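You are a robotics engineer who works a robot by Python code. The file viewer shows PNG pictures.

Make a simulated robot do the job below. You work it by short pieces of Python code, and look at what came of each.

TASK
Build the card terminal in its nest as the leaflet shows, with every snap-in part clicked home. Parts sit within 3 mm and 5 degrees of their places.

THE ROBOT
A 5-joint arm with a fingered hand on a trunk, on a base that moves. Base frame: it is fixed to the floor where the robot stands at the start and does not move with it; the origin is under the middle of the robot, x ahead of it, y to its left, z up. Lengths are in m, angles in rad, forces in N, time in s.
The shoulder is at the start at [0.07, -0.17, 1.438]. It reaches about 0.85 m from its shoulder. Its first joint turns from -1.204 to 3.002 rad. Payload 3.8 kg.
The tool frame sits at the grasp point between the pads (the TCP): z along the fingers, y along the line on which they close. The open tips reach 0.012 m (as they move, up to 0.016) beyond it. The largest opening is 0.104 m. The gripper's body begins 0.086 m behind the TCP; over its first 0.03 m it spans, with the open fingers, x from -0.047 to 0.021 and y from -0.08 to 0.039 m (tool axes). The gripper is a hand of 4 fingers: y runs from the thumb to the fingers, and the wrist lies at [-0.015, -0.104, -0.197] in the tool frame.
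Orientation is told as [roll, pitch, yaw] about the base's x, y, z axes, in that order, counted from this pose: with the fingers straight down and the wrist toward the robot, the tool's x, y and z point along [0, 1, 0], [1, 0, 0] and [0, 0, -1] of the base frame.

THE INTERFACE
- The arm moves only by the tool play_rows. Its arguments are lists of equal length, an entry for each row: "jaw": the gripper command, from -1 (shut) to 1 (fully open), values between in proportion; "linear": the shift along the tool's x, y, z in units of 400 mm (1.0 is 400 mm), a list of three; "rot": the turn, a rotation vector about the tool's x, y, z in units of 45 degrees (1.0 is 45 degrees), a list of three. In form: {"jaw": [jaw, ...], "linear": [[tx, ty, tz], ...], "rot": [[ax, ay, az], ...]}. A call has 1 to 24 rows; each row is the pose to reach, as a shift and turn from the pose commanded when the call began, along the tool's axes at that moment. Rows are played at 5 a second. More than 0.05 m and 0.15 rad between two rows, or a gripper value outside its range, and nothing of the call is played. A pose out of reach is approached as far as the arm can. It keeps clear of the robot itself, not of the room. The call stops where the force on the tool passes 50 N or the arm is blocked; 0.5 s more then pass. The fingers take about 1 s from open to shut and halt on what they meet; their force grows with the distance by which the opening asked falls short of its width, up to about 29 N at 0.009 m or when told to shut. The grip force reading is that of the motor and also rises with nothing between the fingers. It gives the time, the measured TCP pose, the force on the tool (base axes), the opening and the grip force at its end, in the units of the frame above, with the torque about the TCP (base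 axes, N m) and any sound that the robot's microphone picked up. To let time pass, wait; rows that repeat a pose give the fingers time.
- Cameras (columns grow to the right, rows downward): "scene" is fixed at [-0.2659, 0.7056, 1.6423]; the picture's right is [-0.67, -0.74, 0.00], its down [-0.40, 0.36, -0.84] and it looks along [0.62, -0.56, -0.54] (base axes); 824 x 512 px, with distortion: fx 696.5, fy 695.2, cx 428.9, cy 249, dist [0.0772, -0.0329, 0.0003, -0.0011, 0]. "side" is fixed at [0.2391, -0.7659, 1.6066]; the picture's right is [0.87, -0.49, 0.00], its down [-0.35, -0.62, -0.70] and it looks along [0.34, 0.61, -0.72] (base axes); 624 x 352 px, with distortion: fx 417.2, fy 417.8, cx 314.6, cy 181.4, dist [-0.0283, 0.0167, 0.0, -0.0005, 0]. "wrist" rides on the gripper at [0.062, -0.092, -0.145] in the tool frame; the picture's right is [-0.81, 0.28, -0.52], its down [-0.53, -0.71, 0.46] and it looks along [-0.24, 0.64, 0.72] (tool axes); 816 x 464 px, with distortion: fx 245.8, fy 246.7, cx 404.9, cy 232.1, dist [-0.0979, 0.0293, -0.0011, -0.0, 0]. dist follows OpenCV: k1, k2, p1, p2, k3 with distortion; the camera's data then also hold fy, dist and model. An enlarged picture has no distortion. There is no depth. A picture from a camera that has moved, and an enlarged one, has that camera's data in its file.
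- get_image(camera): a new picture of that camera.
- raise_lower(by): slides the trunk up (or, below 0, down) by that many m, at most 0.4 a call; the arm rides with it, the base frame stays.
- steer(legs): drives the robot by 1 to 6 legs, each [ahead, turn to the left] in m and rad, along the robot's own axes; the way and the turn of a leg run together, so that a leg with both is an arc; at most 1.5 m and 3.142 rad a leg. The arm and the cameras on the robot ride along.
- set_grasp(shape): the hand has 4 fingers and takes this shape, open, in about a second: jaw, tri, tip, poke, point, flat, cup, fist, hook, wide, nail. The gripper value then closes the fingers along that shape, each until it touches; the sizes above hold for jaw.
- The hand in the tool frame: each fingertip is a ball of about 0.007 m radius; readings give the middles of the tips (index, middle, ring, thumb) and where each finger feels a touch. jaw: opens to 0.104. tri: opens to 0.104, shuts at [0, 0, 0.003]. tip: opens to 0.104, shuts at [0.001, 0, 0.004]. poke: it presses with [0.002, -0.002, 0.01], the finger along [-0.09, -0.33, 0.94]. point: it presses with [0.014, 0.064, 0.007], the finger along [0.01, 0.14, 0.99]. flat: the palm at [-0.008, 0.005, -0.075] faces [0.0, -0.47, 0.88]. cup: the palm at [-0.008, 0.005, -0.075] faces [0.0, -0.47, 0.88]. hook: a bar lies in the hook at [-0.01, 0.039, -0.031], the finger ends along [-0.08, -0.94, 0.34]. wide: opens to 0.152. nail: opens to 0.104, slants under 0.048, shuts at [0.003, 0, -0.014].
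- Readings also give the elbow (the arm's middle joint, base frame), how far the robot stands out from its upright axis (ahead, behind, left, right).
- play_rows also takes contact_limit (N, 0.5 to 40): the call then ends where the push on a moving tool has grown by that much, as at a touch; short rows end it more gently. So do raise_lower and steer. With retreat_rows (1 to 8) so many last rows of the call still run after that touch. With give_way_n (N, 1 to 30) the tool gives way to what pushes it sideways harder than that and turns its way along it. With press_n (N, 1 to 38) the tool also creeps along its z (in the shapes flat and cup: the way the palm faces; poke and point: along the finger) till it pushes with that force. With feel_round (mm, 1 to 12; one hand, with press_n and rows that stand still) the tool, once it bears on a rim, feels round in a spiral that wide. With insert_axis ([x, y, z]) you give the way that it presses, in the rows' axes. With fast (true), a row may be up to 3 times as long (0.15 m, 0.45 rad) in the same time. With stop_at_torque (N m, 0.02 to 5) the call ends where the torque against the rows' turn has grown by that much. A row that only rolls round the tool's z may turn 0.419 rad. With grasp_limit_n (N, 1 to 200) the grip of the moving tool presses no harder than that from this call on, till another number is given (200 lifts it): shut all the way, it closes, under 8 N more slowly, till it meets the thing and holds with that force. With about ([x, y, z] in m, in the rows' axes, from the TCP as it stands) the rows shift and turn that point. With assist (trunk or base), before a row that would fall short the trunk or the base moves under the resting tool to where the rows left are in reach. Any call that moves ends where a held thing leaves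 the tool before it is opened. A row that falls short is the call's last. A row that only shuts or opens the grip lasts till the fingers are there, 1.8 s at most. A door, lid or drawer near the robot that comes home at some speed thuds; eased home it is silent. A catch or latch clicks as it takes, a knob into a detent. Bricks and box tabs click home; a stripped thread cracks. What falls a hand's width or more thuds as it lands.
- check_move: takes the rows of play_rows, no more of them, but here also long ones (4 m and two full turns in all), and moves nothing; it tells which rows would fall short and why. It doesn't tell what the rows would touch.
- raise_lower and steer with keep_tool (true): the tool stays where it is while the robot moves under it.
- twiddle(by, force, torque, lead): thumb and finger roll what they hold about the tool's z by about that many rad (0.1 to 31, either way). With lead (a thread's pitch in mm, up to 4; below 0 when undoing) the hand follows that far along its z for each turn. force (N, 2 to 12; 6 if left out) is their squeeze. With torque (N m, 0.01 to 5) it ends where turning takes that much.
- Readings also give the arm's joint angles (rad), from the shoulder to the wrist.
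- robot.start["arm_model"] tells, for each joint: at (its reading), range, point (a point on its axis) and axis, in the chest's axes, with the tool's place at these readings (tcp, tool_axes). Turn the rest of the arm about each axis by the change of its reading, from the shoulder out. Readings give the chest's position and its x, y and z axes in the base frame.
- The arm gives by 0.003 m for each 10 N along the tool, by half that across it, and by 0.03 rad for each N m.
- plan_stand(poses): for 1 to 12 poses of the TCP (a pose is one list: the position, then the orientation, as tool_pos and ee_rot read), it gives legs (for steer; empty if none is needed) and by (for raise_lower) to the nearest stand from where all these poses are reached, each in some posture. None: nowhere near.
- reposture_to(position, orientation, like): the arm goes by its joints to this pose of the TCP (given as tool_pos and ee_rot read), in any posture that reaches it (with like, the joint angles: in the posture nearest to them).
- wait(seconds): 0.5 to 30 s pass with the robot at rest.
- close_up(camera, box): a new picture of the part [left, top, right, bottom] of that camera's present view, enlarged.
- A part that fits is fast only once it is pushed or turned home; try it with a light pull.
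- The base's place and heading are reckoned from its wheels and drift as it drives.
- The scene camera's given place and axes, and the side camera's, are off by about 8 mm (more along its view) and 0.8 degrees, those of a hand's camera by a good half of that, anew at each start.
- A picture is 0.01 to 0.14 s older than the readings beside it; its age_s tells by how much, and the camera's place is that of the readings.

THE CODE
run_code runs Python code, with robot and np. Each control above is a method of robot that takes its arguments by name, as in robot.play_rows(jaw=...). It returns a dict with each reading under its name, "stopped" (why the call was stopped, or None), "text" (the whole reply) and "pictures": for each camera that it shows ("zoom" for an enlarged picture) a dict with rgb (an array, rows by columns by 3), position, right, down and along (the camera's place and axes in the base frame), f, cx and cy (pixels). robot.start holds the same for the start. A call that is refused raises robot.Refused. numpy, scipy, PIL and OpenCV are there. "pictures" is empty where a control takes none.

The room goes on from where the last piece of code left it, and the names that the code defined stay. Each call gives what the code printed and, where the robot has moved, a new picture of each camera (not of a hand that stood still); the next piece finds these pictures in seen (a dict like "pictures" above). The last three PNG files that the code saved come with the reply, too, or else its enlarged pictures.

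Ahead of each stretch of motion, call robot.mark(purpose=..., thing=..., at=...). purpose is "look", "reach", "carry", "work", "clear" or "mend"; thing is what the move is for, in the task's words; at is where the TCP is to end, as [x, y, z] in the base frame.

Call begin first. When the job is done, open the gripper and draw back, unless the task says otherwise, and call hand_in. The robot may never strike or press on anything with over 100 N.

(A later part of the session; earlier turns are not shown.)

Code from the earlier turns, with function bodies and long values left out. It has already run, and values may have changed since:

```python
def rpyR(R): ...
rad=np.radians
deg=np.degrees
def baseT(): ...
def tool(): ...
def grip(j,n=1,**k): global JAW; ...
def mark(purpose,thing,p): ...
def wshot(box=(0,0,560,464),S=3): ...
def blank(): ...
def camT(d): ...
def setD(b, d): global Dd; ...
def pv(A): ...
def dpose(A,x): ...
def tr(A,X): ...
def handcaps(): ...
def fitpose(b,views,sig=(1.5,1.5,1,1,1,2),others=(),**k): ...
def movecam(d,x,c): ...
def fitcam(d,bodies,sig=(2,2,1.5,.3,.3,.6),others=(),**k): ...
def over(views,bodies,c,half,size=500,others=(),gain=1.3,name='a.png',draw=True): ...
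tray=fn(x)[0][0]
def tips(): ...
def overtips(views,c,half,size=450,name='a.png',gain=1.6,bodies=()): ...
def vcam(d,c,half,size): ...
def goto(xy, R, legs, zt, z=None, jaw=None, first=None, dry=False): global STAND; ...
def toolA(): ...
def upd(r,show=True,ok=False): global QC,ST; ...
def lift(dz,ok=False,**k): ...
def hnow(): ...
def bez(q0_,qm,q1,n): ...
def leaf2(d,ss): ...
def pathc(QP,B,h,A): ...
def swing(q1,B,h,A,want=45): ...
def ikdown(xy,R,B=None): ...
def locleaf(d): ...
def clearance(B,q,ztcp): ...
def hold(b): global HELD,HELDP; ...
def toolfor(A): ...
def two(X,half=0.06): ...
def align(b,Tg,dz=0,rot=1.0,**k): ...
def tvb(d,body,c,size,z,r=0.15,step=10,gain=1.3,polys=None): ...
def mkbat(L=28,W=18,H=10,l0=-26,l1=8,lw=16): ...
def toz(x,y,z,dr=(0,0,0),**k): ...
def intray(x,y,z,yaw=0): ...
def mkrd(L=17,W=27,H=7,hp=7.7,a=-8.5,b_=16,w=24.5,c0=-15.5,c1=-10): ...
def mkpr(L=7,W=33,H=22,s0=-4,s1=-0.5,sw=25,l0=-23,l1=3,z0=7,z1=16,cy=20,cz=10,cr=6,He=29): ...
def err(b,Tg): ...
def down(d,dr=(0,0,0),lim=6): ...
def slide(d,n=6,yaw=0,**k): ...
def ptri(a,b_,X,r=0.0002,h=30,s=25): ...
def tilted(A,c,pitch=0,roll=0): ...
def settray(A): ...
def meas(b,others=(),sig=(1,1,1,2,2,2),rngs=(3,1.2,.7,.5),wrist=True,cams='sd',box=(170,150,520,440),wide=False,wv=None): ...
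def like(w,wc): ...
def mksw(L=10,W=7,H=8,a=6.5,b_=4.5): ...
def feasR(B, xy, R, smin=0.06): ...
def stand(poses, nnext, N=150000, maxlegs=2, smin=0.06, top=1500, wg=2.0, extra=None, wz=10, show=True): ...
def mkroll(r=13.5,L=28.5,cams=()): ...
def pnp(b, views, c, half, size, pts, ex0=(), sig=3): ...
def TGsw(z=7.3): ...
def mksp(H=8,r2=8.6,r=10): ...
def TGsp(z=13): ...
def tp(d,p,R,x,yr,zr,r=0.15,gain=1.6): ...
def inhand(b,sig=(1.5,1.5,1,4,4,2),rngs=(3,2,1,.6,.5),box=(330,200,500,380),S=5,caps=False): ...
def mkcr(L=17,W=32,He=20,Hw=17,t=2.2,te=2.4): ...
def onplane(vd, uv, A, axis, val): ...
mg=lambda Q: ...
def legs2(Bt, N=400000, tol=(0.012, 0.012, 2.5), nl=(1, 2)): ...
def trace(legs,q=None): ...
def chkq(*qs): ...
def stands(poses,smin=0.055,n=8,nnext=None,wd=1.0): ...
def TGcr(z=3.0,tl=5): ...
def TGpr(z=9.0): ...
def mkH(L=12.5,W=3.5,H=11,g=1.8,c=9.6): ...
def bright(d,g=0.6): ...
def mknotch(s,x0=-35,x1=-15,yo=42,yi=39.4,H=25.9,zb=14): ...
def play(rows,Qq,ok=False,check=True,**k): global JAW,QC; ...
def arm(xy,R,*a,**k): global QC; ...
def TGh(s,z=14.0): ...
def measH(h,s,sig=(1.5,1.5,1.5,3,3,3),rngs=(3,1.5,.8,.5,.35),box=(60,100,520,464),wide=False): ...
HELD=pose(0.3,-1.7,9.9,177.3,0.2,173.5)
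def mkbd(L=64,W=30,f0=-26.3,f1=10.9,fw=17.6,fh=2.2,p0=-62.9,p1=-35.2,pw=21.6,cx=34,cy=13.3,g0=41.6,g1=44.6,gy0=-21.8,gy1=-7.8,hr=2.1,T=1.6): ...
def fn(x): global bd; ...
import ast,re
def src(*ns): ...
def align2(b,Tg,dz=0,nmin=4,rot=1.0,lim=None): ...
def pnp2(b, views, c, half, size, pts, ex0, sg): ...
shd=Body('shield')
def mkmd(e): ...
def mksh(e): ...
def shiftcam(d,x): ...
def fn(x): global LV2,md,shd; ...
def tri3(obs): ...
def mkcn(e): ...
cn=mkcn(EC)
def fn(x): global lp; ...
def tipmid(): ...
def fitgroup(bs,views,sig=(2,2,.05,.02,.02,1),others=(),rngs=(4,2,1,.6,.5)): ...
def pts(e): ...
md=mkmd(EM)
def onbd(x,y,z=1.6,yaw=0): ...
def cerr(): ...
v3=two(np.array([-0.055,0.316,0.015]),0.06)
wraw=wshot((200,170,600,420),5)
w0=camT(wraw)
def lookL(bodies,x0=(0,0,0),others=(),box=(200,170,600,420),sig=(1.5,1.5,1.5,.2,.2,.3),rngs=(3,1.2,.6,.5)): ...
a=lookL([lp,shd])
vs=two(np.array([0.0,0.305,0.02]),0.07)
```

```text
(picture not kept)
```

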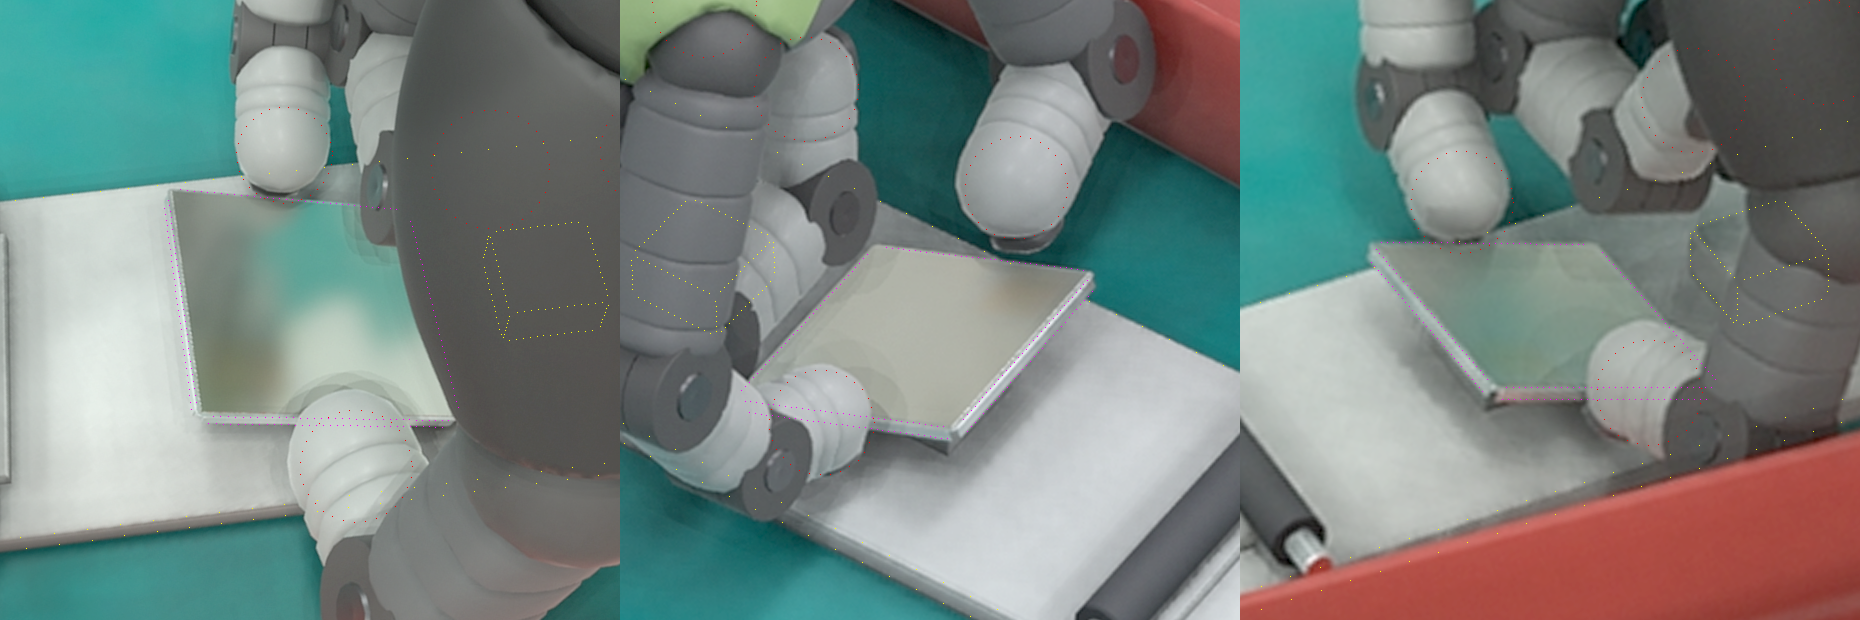

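```python
blank()
r=grip(-1,2,grasp_limit_n=5)
print(ST.get('touch'))
vs=two(np.array([0.0,0.305,0.02]),0.07)
fitpose(shd,vs,sig=(1.5,2,1,2,2,2),rngs=(3,1.5,.6,.5));hold(shd);print(pv(HELD))
mark('carry','shield lid',np.array([-0.037,0,0.032]))
if 0.025<ST['gripper_width']<0.033:
    lift(0.012)
    vs=two(np.array([0.0,0.305,0.03]),0.07);shd.pose=toolA()@HELD
    fitpose(shd,vs,sig=(1,1,1,3,3,2),rngs=(3,1.5,.6,.5));hold(shd);print(pv(HELD),ST.get('touch'))
w=camT(wshot((250,170,500,400),5))
overtips([w]+vs,(-3,312,24),42,size=620,bodies=[shd,lp])
```

```text
t=542.6 tcp [ -5.3 313.2   3.2] rpy [18.79  0.06 91.81] F [0.3, 0.7, -0.2] w 0.0306 gf 5.4  {'mean force': [0.1, 0.26, 0.19]}
[[-0.001, 0.0181, -0.0076], None, None, [0.0, -0.0192, -0.0068]]
fit [((82, 73), 'inl 70', '0.03'), ((75, 75), 'inl 63', '0.13')] sd [0.1  0.11 0.12 0.28 0.24 0.33]
shield [ -2.22 313.31  10.22  94.8   -0.73  17.44]
[ -0.62   0.01  -7.65  86.92  -0.21 178.67]
t=543.5 tcp [ -4.3 312.9  14.3] rpy [19.02  0.   91.81] F [0.4, 0.6, 0.4] w 0.0306 gf 5.4  
fit [((82, 81), 'inl 69', '0.07'), ((75, 67), 'inl 28', '0.37')] sd [0.13 0.15 0.18 0.36 0.29 0.41]
shield [ -1.3  313.17  21.13  93.81  -0.24  18.7 ]
[ -0.6    0.13  -7.46  88.03  -0.43 179.69] [[-0.0021, 0.018, -0.0076], None, None, [-0.0005, -0.0185, -0.0076]]
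at 544 s; pictures: scene, wrist, side, z.png, a.png
```

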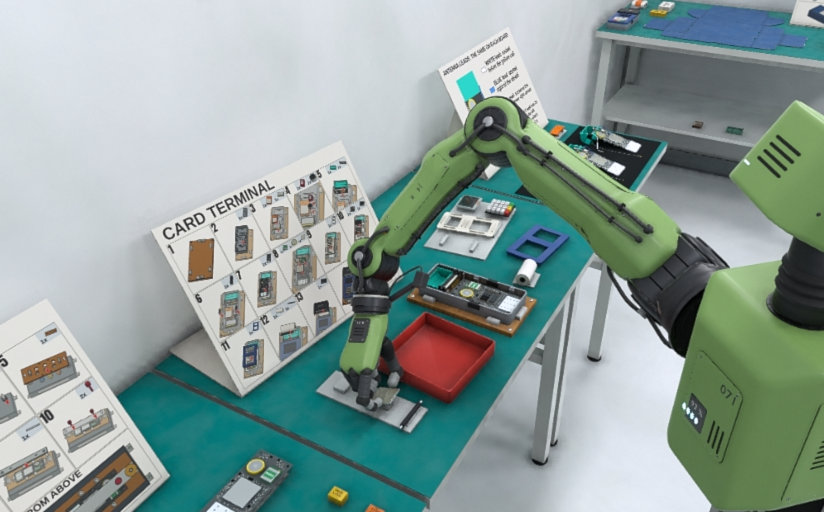

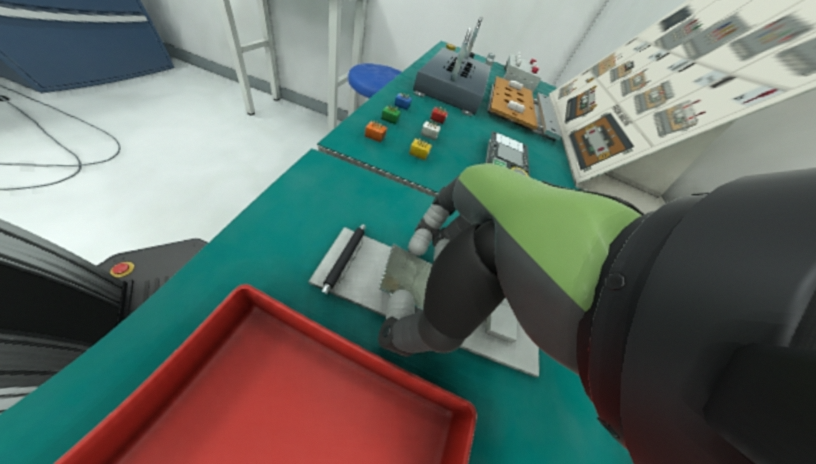

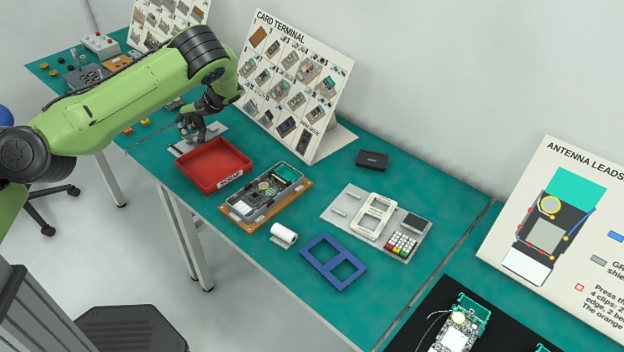

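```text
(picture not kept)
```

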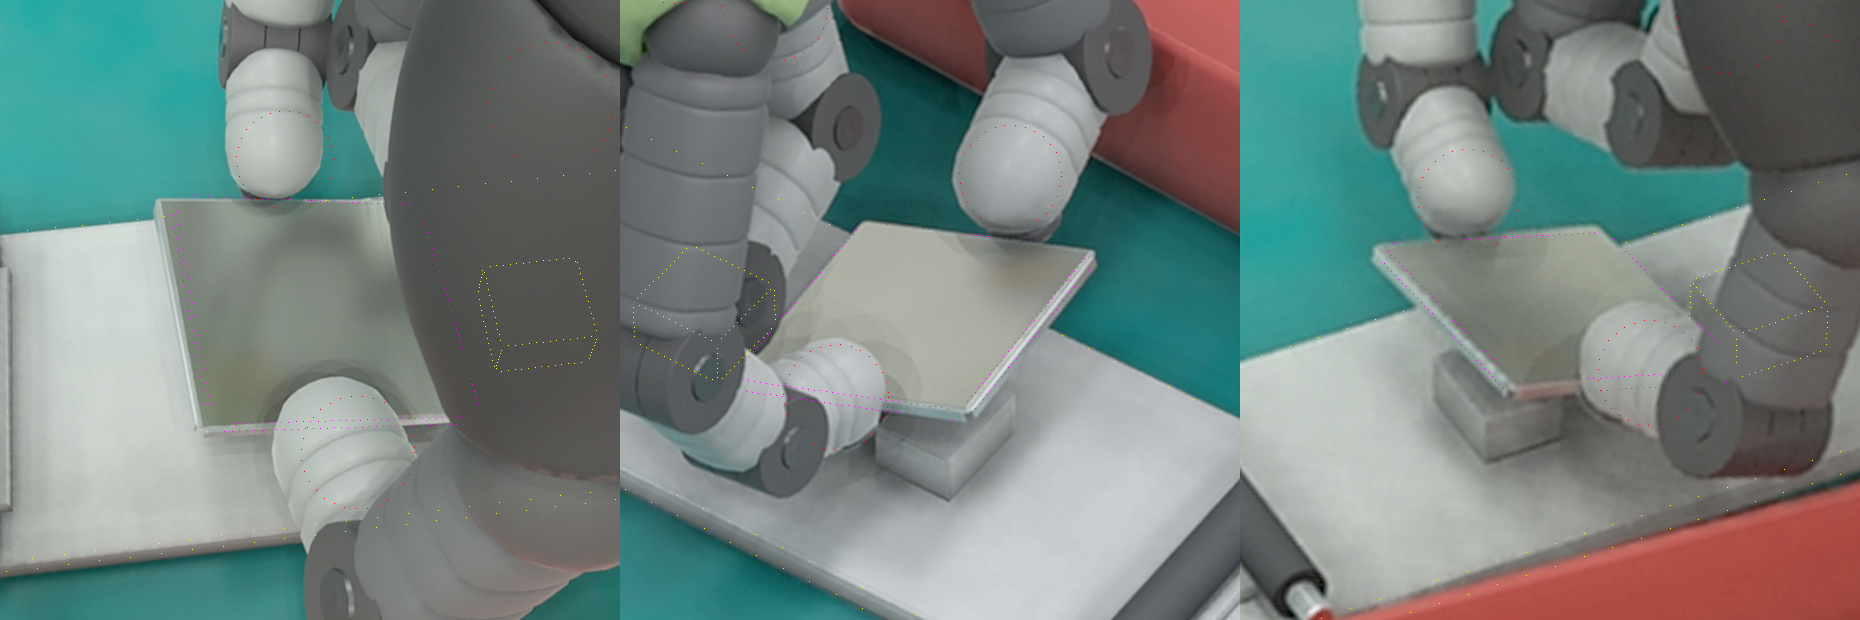

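```python
blank()
Tg=onbd(-7.5,0,1.9,90);p,R=toolfor(Tg);print(p,deg(rpyR(R)))
legs=[[0,rad(15)-baseT()[2]]]
goto(p[:2],R,legs,0.055,z=0.045,first='drive')
vs=meas(shd,sig=(2,2,1.5,3,3,2),rngs=(4,2,1,.6,.5),wide=True,box=(170,130,560,440))
print(err(shd,onbd(-7.5,0,1.9,90)));hold(shd);print(pv(HELD))
overtips(vs,(-37,0,42),55,size=560,bodies=[shd,bd,tray])
```

```text
[-0.0381  0.0006  0.0193] [ 0.4441 -0.4171 88.0709]
clear arm-first 0.126 drive-first 0.164 pre 0.089 z end 0.055 rows 6 q [-0.89  2.13  1.62  0.7   1.08] via [0.02 0.29]
base [-0.5426  0.245 ] 14.9 None
t=549.6 tcp [-39.5   2.2  44.6] rpy [ 0.63 -0.46 87.74] F [0.8, 0.4, 0.3] w 0.0301 gf 4.9  
tray [-0.25  0.45  9.99  0.07  0.03 -0.12]
fit [((664, 646), 'inl 574', '0.04')] sd [0.03 0.04 0.09 0.06 0.05 0.02]
cam moved [ 3.    4.05 -1.34  0.05  0.23  0.69]
tcp moved by [ 3.    4.05 -1.34] turn [0.05 0.23 0.69]
fit [((65, 60), 'inl 46', '0.06'), ((83, 51), 'inl 39', '0.06'), ((61, 57), 'inl 29', '0.22')] sd [0.1  0.11 0.12 0.45 0.71 0.32]
shield [-34.93   5.37  52.51  91.23  -0.25  -3.25]
in shell [-34.7    4.87  42.51  91.16  -0.37  -3.28]
[ 2.5   4.76 25.78  0.31 -3.35  1.19]
[ -1.5   -0.72  -9.29  87.19  -0.24 176.14]
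at 550 s; pictures: scene, wrist, side, z.png, a.png
```

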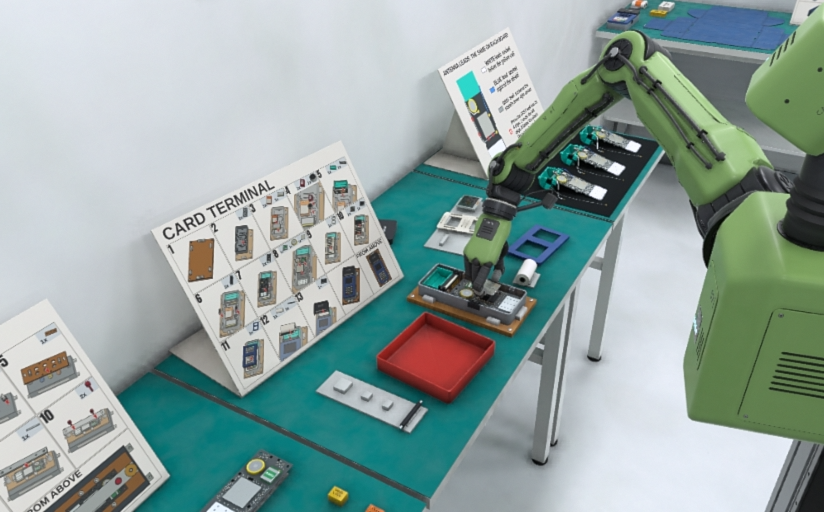

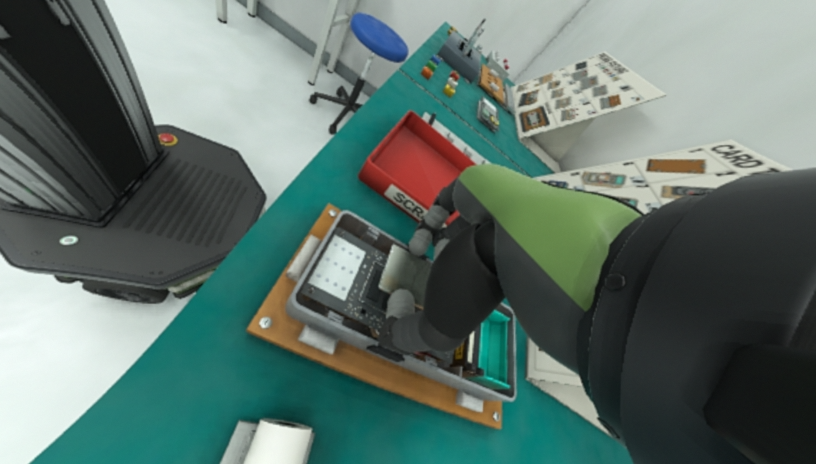

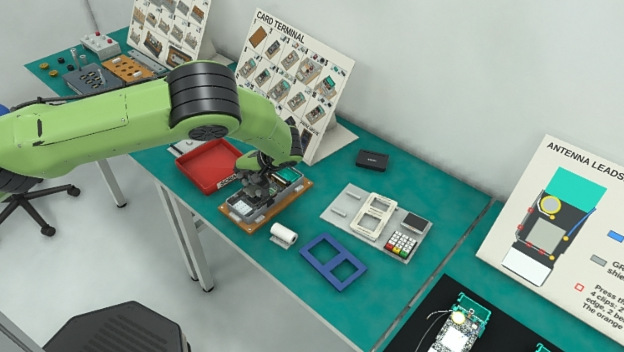

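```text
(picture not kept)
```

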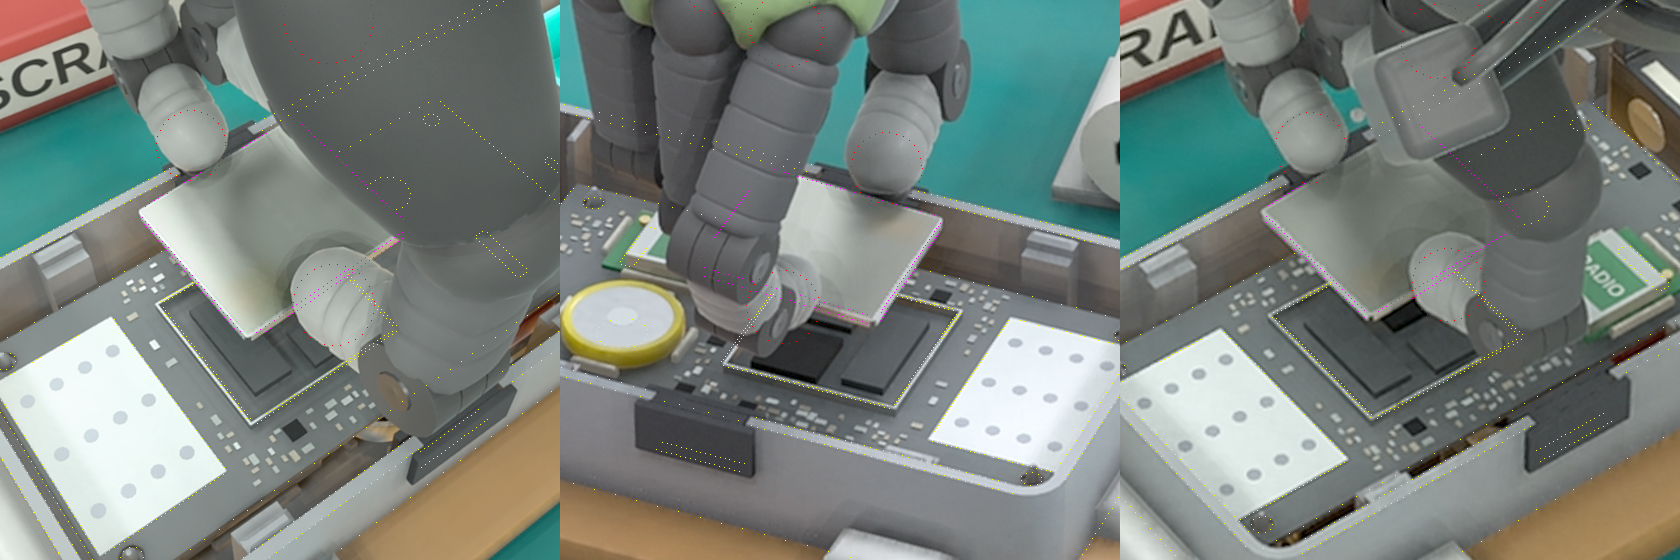

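```python
blank()
over(vs,[shd],(-38,5,52),30,size=620)
```

```text
at 550 s; pictures: z.png, a.png
```

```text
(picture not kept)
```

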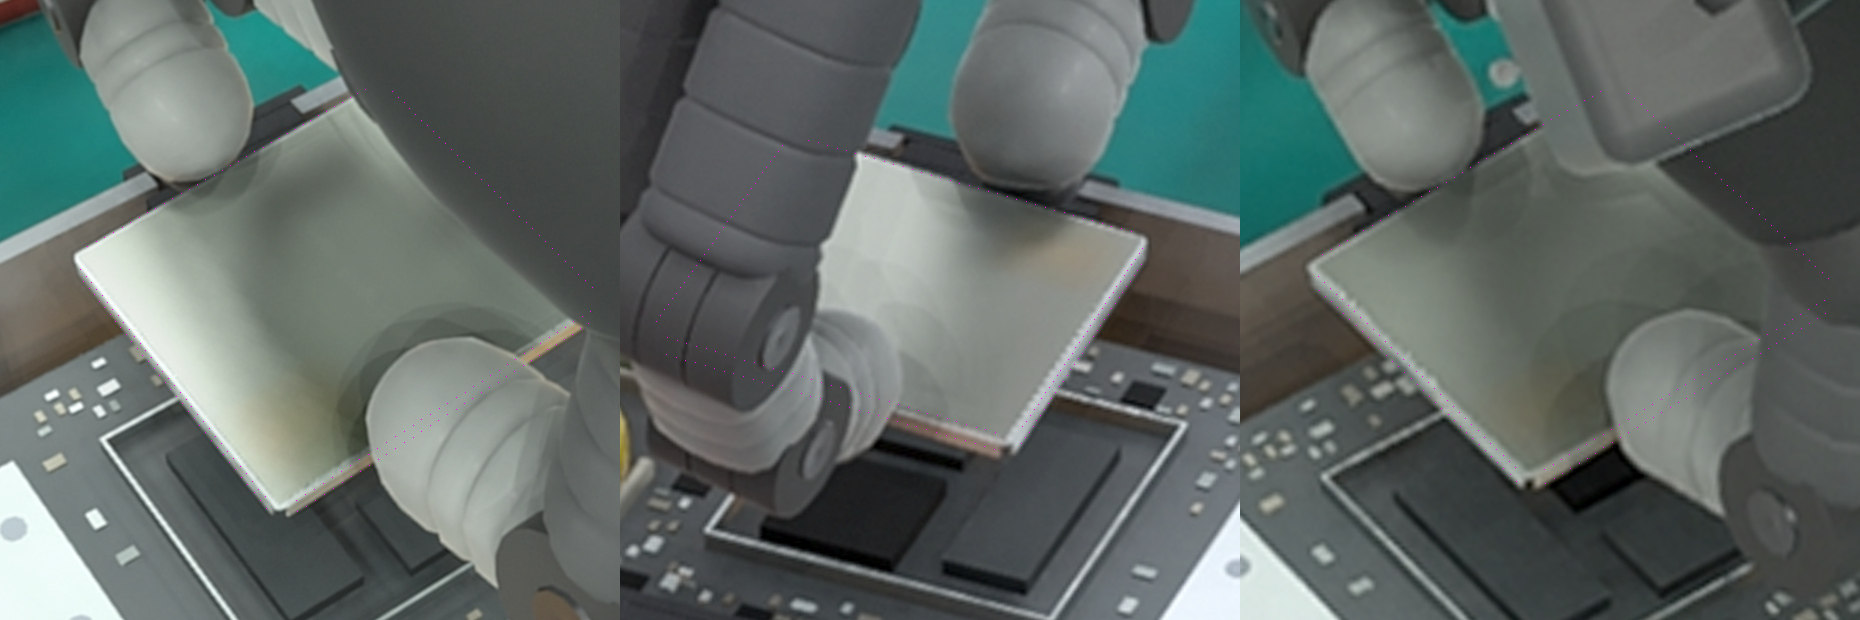

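```python
blank()
fitpose(bd,vs,sig=(.5,.5,.1,.1,.1,.2),rngs=(1.2,.6,.5),others=[tray,md,cn,shd],search=False)
TS=lambda:onbd(-7.5,0,1.9,90)
align2(shd,TS(),dz=10.8,nmin=3,lim=2)
vs=meas(shd,sig=(1,1,1.5,2,2,1.5),rngs=(2.5,1.5,.6,.5),box=(170,130,560,440))
print(err(shd,TS()),ST.get('touch'));hold(shd);print(pv(HELD))
over(vs,[shd,bd],(-38,0,36),38,size=620)
```

```text
fit [((305, 279), 'inl 220', '0.07'), ((309, 291), 'inl 204', '0.12'), ((320, 294), 'inl 163', '0.19')] sd [0.03 0.05 0.05 0.1  0.06 0.06]
board [-29.99   0.74  24.9    0.06   0.18  -0.13]
align by [ -3.09  -4.66 -14.79] [-0.41  3.42 -1.17]
t=551.9 tcp [-39.    0.3  29. ] rpy [ 3.72  0.17 87.45] F [0.2, 1.0, 0.3] w 0.0301 gf 5.3  
tray [-0.25  0.44  9.99  0.07  0.02 -0.14]
fit [((553, 526), 'inl 475', '0.03')] sd [0.03 0.04 0.1  0.07 0.07 0.03]
cam moved [ 0.8  -1.79  0.95 -0.06  0.18  0.1 ]
tcp moved by [ 0.8  -1.79  0.95] turn [-0.06  0.18  0.1 ]
fit [((70, 61), 'inl 44', '0.04'), ((67, 47), 'inl 37', '0.08'), ((70, 67), 'inl 41', '0.11')] sd [0.08 0.09 0.1  0.31 0.45 0.29]
shield [-37.02  -0.08  37.29  89.46   1.47  -0.86]
in shell [-36.79  -0.55  27.29  89.39   1.33  -0.88]
[ 0.47 -0.81 10.47 -1.33 -1.02 -0.59] [[-0.0019, 0.0184, -0.0075], None, None, [-0.0011, -0.0182, -0.0078]]
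[ -0.69   1.43  -7.37  88.18  -1.42 175.41]
at 552 s; pictures: scene, wrist, side, z.png, a.png
```

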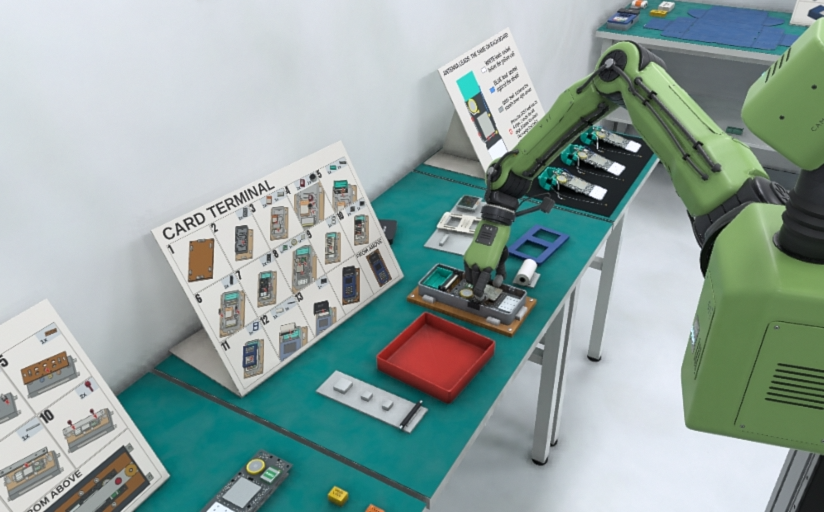

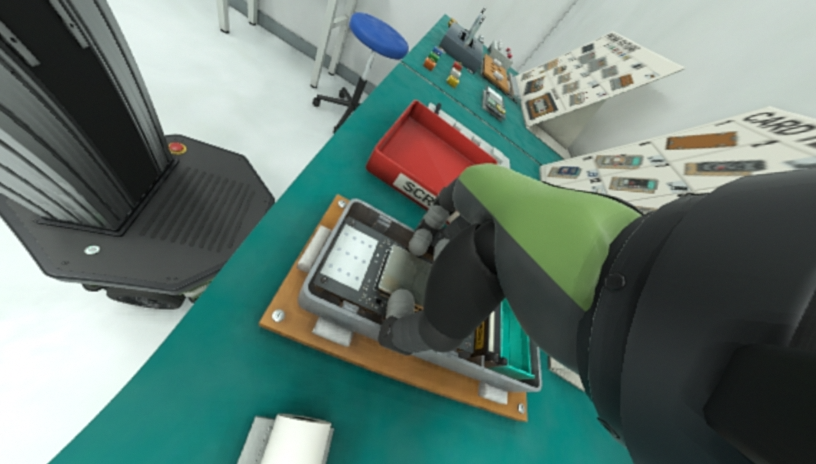

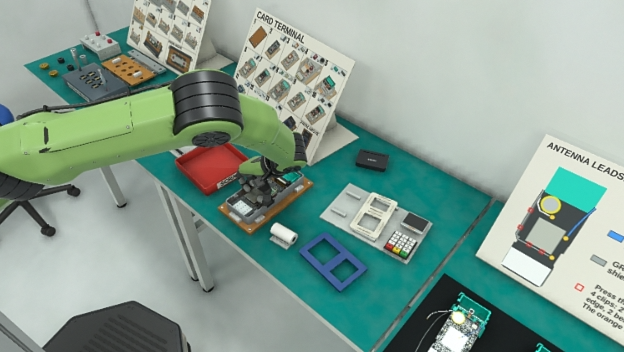

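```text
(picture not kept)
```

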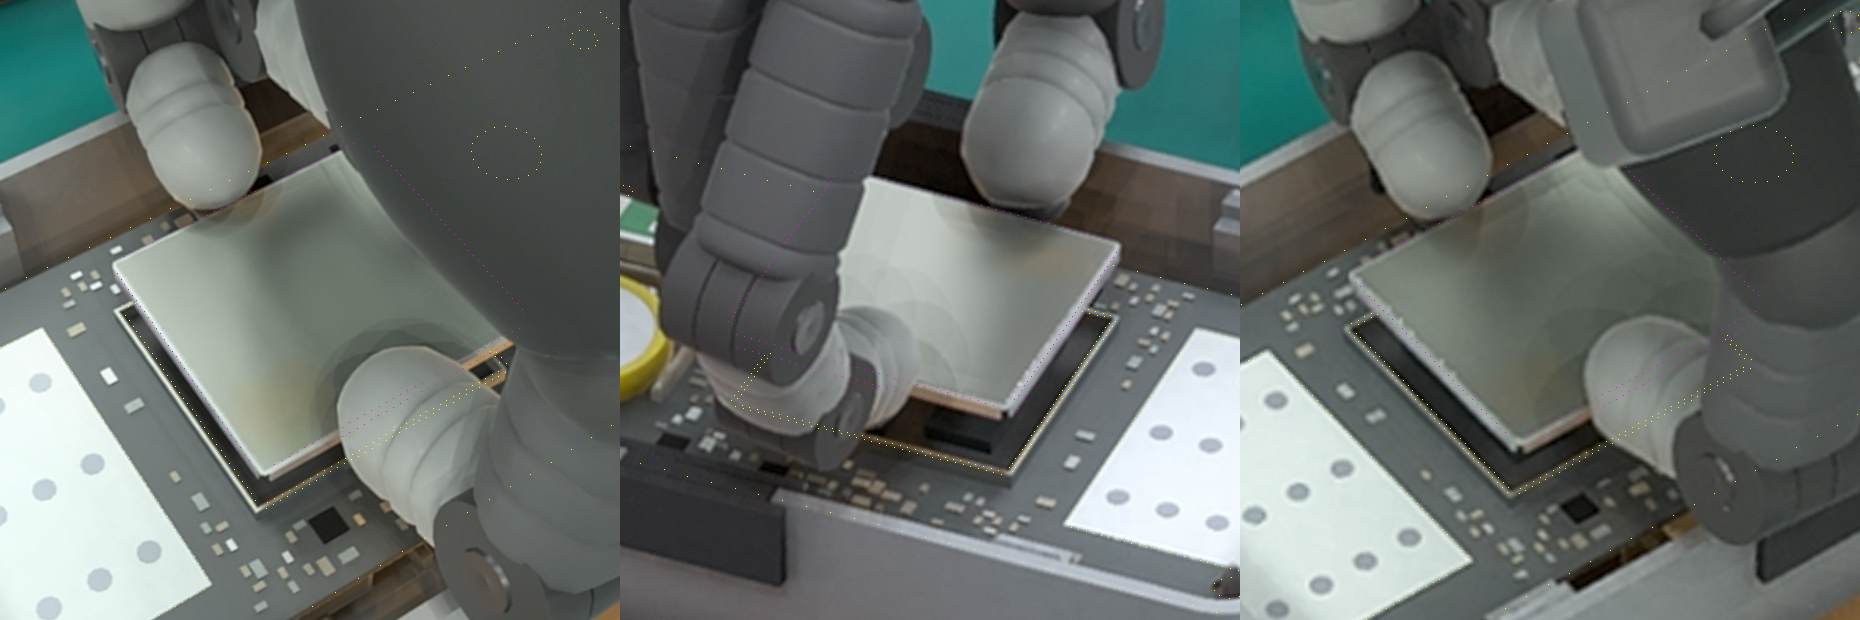

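```python
blank()
align2(shd,TS(),dz=7.6,nmin=2,lim=1.5)
vs=meas(shd,sig=(1,1,1.5,2,2,1.5),rngs=(2.5,1.5,.6,.5),box=(170,130,560,440))
fitpose(bd,vs,sig=(.5,.5,.1,.1,.1,.2),rngs=(1.2,.6,.5),others=[tray,md,cn,shd],search=False)
print(err(shd,TS()),ST.get('touch'));hold(shd);print(pv(HELD))
over(vs,[shd,bd],(-38,0,36),42,size=620)
```

```text
align by [-0.58  0.97 -2.88] [1.33 1.02 0.59]
t=554.6 tcp [-40.1   0.2  27.8] rpy [ 4.76 -0.8  88.01] F [-1.0, -0.4, 0.4] w 0.0301 gf 4.9  
tray [-0.25  0.44 10.    0.07  0.02 -0.16]
fit [((550, 520), 'inl 473', '0.03')] sd [0.03 0.04 0.1  0.07 0.08 0.03]
cam moved [ 0.73  1.79  0.74  0.04  0.15 -0.13]
tcp moved by [0.73 1.79 0.74] turn [ 0.04  0.15 -0.13]
fit [((73, 67), 'inl 45', '0.11'), ((84, 74), 'inl 45', '0.18'), ((72, 70), 'inl 39', '0.21')] sd [0.09 0.09 0.11 0.29 0.49 0.3 ]
shield [-38.17   1.26  34.27  90.88   0.77   0.99]
in shell [-37.93   0.8   24.26  90.82   0.61   0.97]
fit [((276, 263), 'inl 204', '0.06'), ((254, 240), 'inl 163', '0.14'), ((242, 220), 'inl 130', '0.21')] sd [0.03 0.06 0.05 0.1  0.06 0.07]
board [-29.98   0.68  24.89   0.02   0.24  -0.23]
[-0.69  0.57  7.44 -0.54  0.74  0.85] [[-0.0021, 0.0178, -0.0068], None, None, [-0.0013, -0.0174, -0.0073]]
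[ -0.73  -0.65  -5.82  87.14  -1.81 176.28]
at 555 s; pictures: scene, wrist, side, z.png, a.png
```

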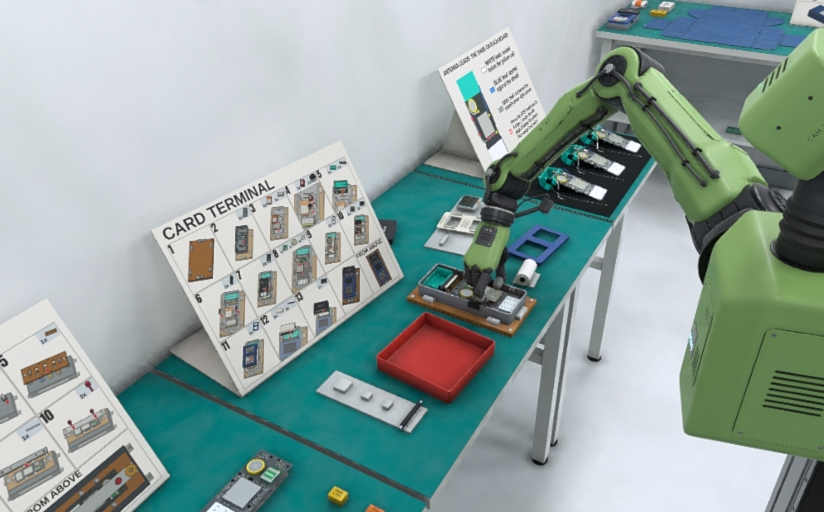

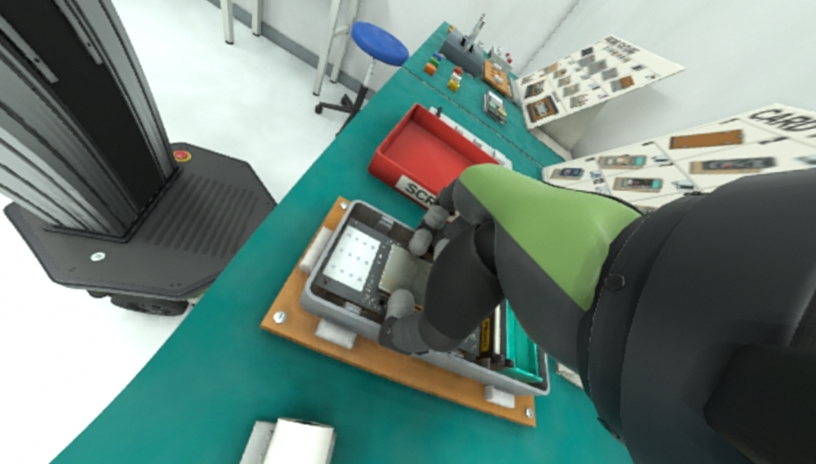

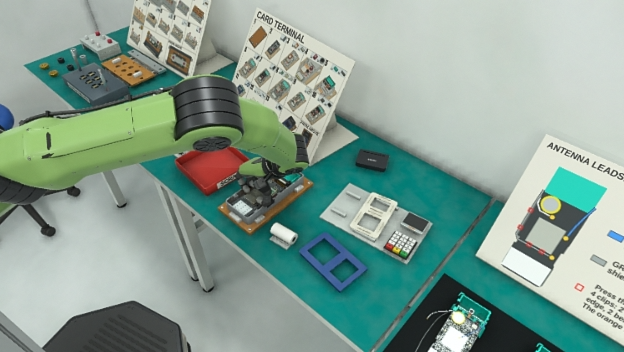

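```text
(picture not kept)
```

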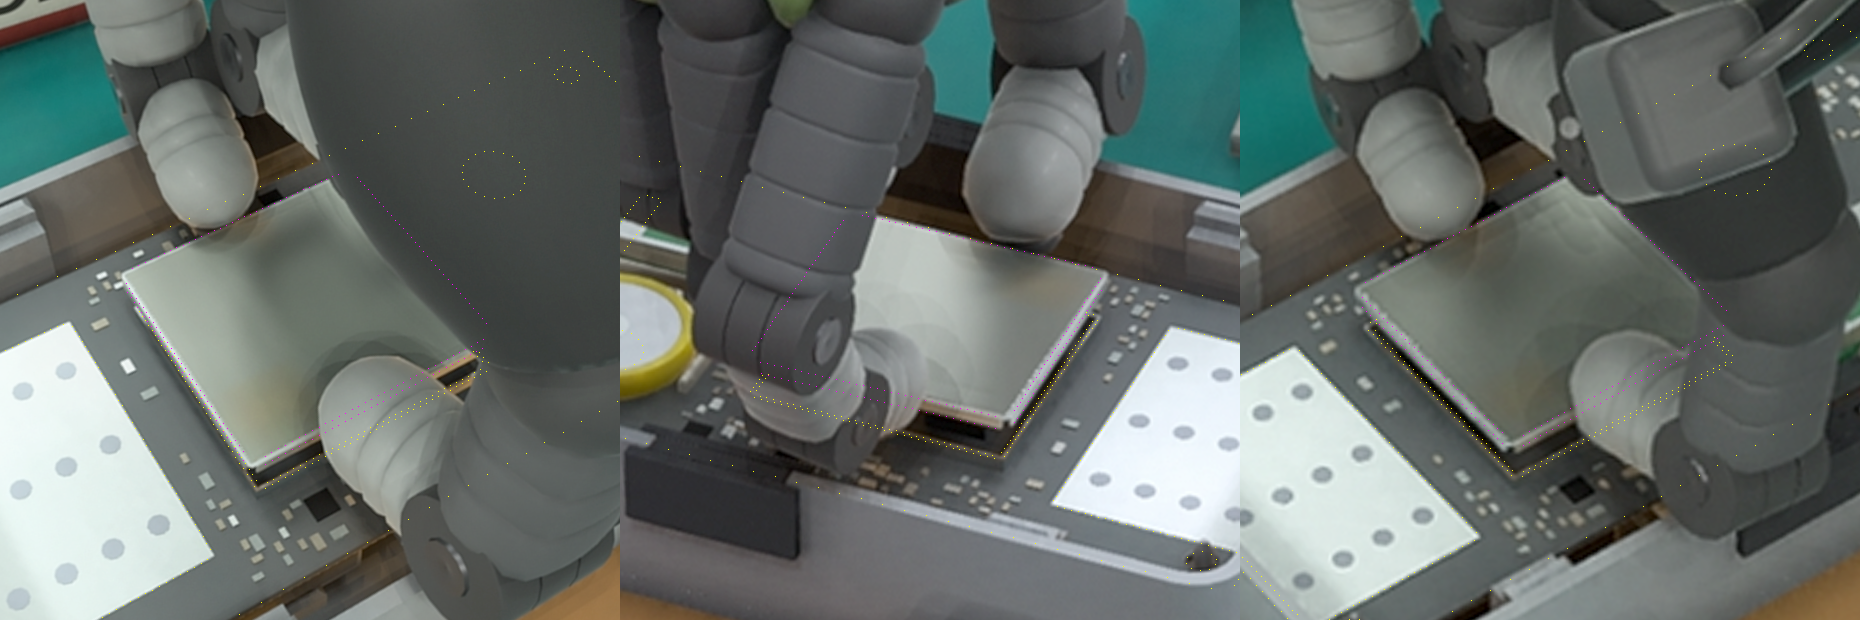

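```python
blank()
A_=shd.pose.copy();res=[]
for dz in(-1.5,-0.8,0):
    shd.pose=dpose(A_,np.array([0.3,-0.3,dz,0,0,-0.5]));fitpose(shd,vs,sig=(.5,.5,.5,1,1,1),rngs=(1.0,.7,.5,.4),others=[tray],search=False);res.append(shd.pose.copy());print(err(shd,TS()))
shd.pose=res[0]
over(vs,[shd,bd],(-42,0,33),28,size=620)
```

```text
fit [((73, 62), 'inl 54', '0.13'), ((86, 54), 'inl 33', '0.10'), ((74, 60), 'inl 31', '0.19')] sd [0.09 0.15 0.17 0.47 0.64 0.33]
shield [-37.61   1.32  32.54  89.85   0.73   0.84]
[-0.14  0.63  5.72 -0.5   0.6  -0.18]
fit [((73, 57), 'inl 53', '0.10'), ((84, 71), 'inl 50', '0.14'), ((72, 68), 'inl 32', '0.28')] sd [0.09 0.09 0.11 0.3  0.49 0.28]
shield [-38.09   1.01  34.17  91.37   0.78   0.08]
[-0.62  0.32  7.34 -0.55 -0.17  1.35]
fit [((72, 65), 'inl 56', '0.05'), ((83, 78), 'inl 50', '0.09'), ((73, 72), 'inl 41', '0.13')] sd [0.08 0.08 0.09 0.27 0.41 0.26]
shield [-37.87   1.12  34.41  90.06   0.52   0.37]
[-0.4   0.43  7.58 -0.29  0.13  0.04]
at 555 s; pictures: z.png, a.png
```

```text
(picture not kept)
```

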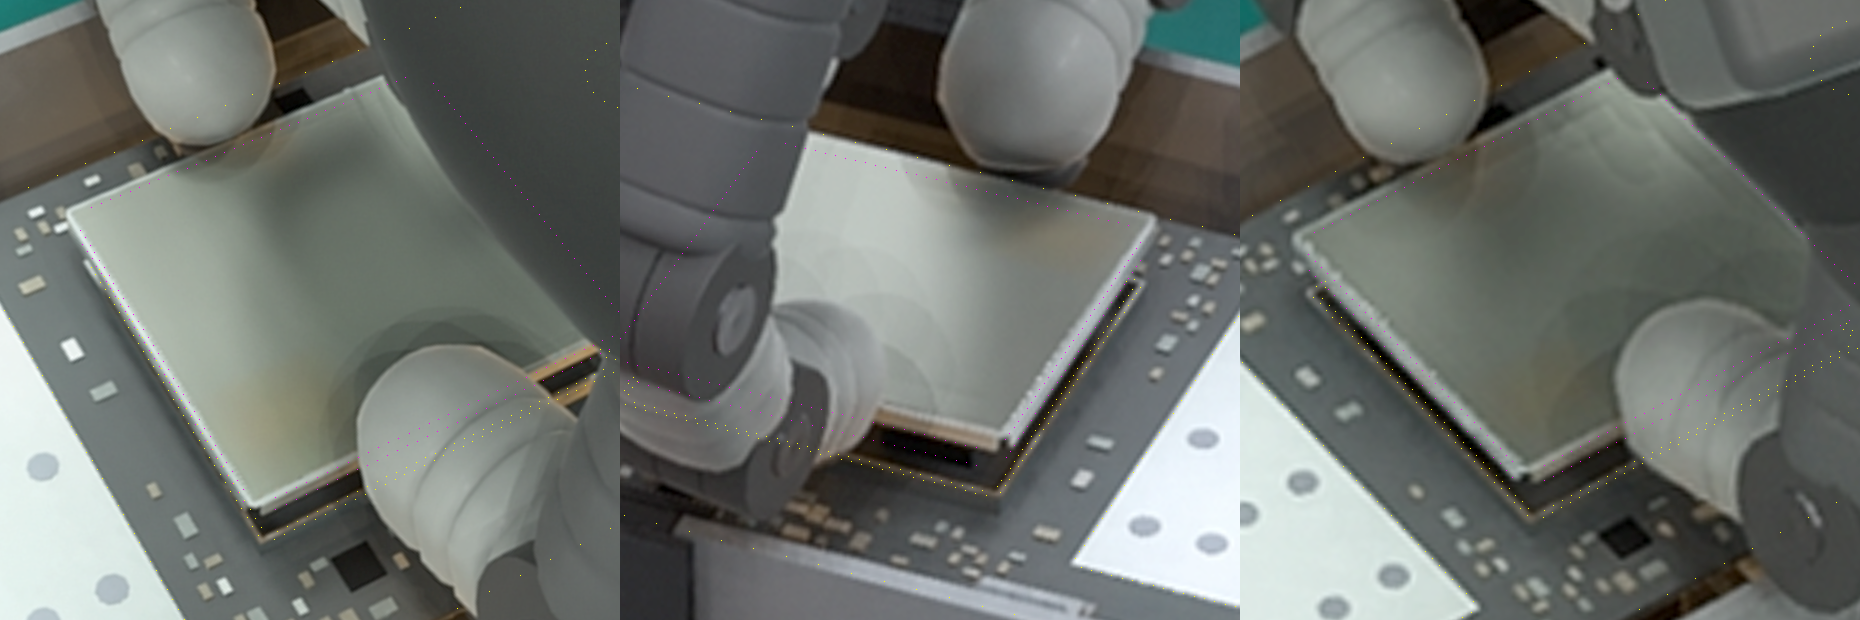

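```python
blank()
shd.pose=res[2];hold(shd)
r=down([0.4,-0.43,-2.5],lim=1.2)
def fitms(b,vs,starts,sig,rngs=(1.0,.7,.5,.4),others=()):
    import io,contextlib
    A_=b.pose.copy();out=[]
    for s in starts:
        b.pose=dpose(A_,np.array(s,float));f=io.StringIO()
        with contextlib.redirect_stdout(f): fitpose(b,vs,sig=sig,rngs=rngs,others=others,search=False)
        n=sum(int(k) for k in re.findall(r'inl (\d+)',f.getvalue()));out.append((n,b.pose.copy()))
    out.sort(key=lambda o:-o[0]);b.pose=out[0][1];print([(o[0],pv(o[1]).tolist()) for o in out[:3]])
shd.pose=toolA()@HELD
vs=meas(shd,sig=(1,1,1.5,1,1,.7),rngs=(2.5,1.5,.6,.5),box=(170,130,560,440))
fitpose(bd,vs,sig=(.5,.5,.1,.1,.1,.2),rngs=(1.2,.6,.5),others=[tray,md,cn,shd],search=False)
g=np.random.default_rng(1);fitms(shd,vs,[np.zeros(6)]+list(g.normal(0,1,(7,6))*[.4,.4,.6,.5,.7,.7]),(.5,.5,.5,1,1,1),others=[tray])
print(err(shd,TS()),ST.get('touch'));hold(shd)
over(vs,[shd,bd],(-42,0,33),30,size=620)
```

```text
t=556.6 tcp [-38.    1.6  25.9] rpy [ 4.93 -0.92 87.94] F [0.0, -0.7, 1.2] w 0.0301 gf 5.6 the force on the tool changed by as much as was asked; the commanded pose is now the measured one 
tray [-0.21  0.35  9.99  0.07  0.05 -0.12]
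fit [((541, 514), 'inl 477', '0.03')] sd [0.03 0.04 0.1  0.07 0.08 0.03]
cam moved [-1.08 -0.3   0.23  0.    0.26  0.05]
tcp moved by [-1.08 -0.3   0.23] turn [0.   0.26 0.05]
fit [((75, 68), 'inl 40', '0.18'), ((79, 68), 'inl 48', '0.13'), ((76, 73), 'inl 41', '0.22')] sd [0.09 0.09 0.1  0.28 0.46 0.3 ]
shield [-37.59   1.42  32.34  90.52   0.7    0.54]
in shell [-37.4    1.07  22.32  90.45   0.58   0.49]
fit [((280, 265), 'inl 208', '0.07'), ((243, 230), 'inl 157', '0.15'), ((243, 215), 'inl 131', '0.14')] sd [0.03 0.06 0.06 0.1  0.06 0.07]
board [-29.93   0.6   24.87   0.02   0.32  -0.19]
[(173, [-38.88, 1.03, 32.44, 90.24, -0.61, 0.54]), (151, [-37.44, 0.87, 32.63, 90.41, -1.27, 1.37]), (141, [-37.58, 1.48, 32.29, 90.88, 0.79, 0.95])]
[-1.46  0.43  5.63  0.79  0.22  0.22] [[-0.0017, 0.0183, -0.0064], None, None, [-0.0011, -0.0216, -0.0081]]
at 557 s; pictures: scene, wrist, side, z.png, a.png
```

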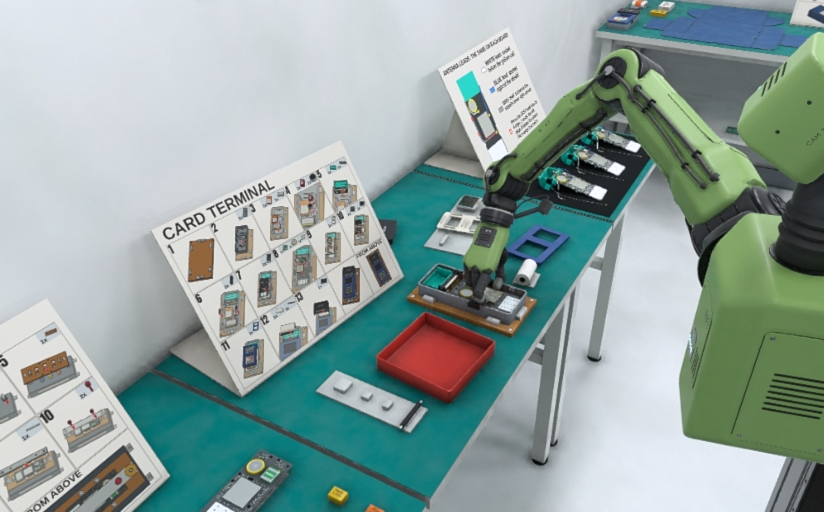

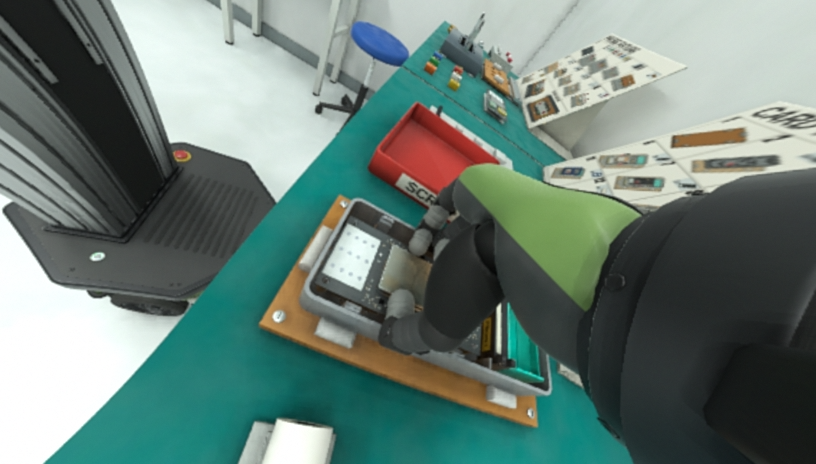

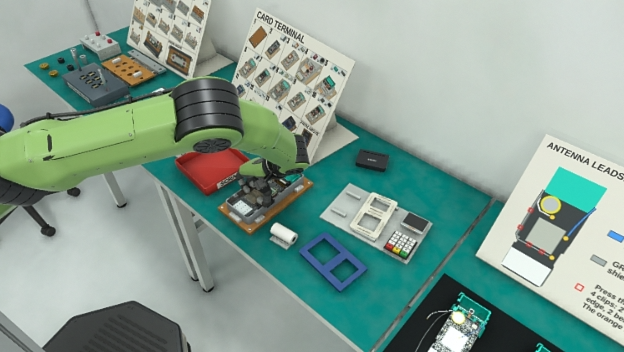

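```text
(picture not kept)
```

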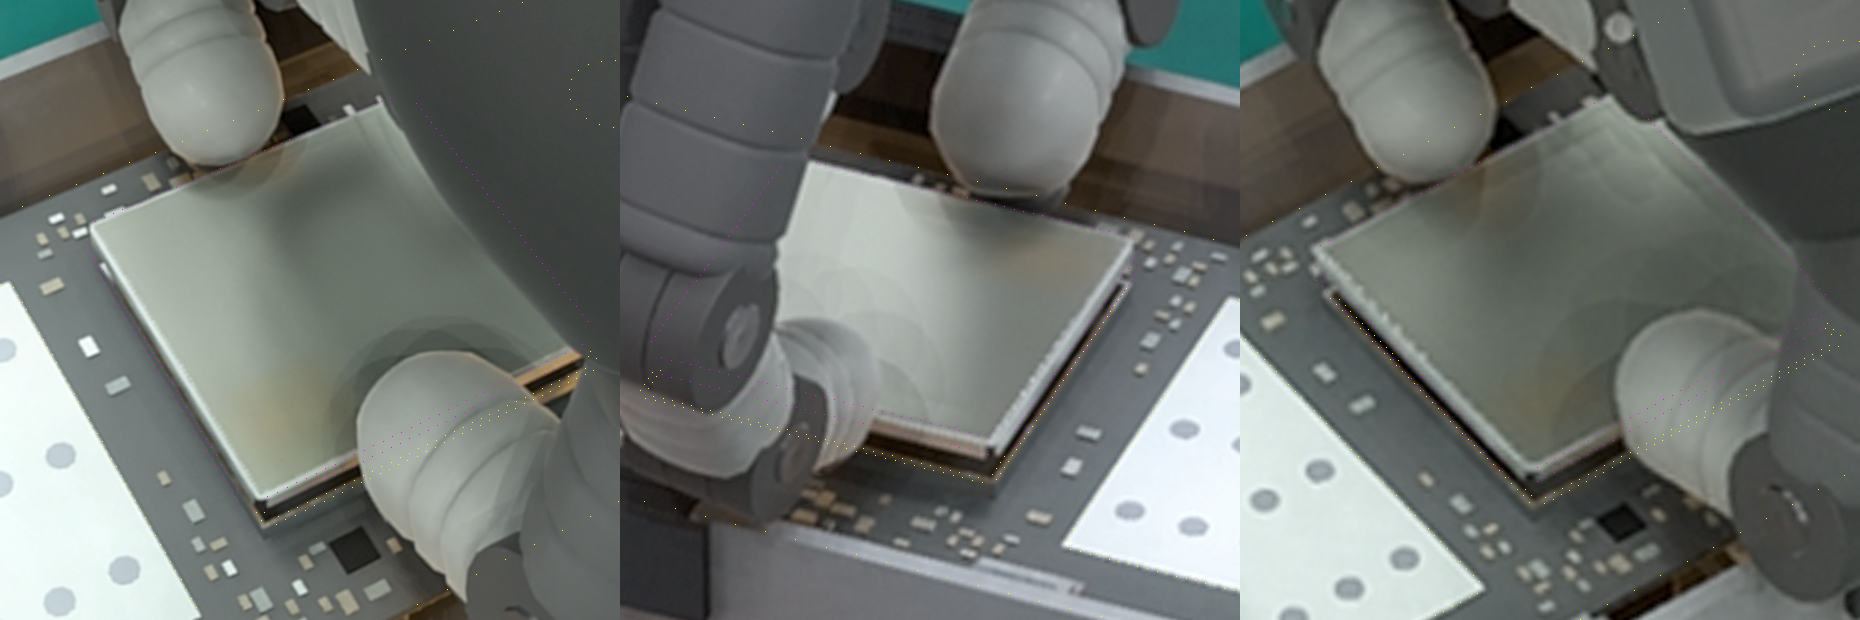

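```python
blank()
vc=[vcam(d,(-42,0,33),30,620) for d in vs];Bi=np.linalg.inv(bd.pose)
def t3(obs):
    Y,e=tri3(obs);return tr(Bi,Y[None])[0].round(2),e
print('lid near-left',t3([(0,(93,227)),(1,(370,439)),(2,(73,247))]))
print('lid near-right',t3([(0,(258,495)),(1,(511,238)),(2,(290,463))]))
print('fence near-left',t3([(0,(102,263)),(1,(370,481)),(2,(86,292))]))
print('fence near-right',t3([(0,(266,523)),(1,(508,286)),(2,(296,499))]))
over(vs,[],(-56,-17,32),8,size=600,name='a.png');over(vs,[],(-56,18,32),8,size=600,name='b.png')
```

```text
lid near-left (array([-26.47,  18.16,   9.55]), array([0.36, 0.25, 0.39]))
lid near-right (array([-26.46, -16.99,   9.61]), array([0.17, 0.04, 0.16]))
fence near-left (array([-26.07,  17.36,   3.91]), array([0.18, 0.18, 0.06]))
fence near-right (array([-25.87, -16.97,   3.86]), array([0.11, 0.32, 0.36]))
at 557 s; pictures: z.png, a.png, b.png
```

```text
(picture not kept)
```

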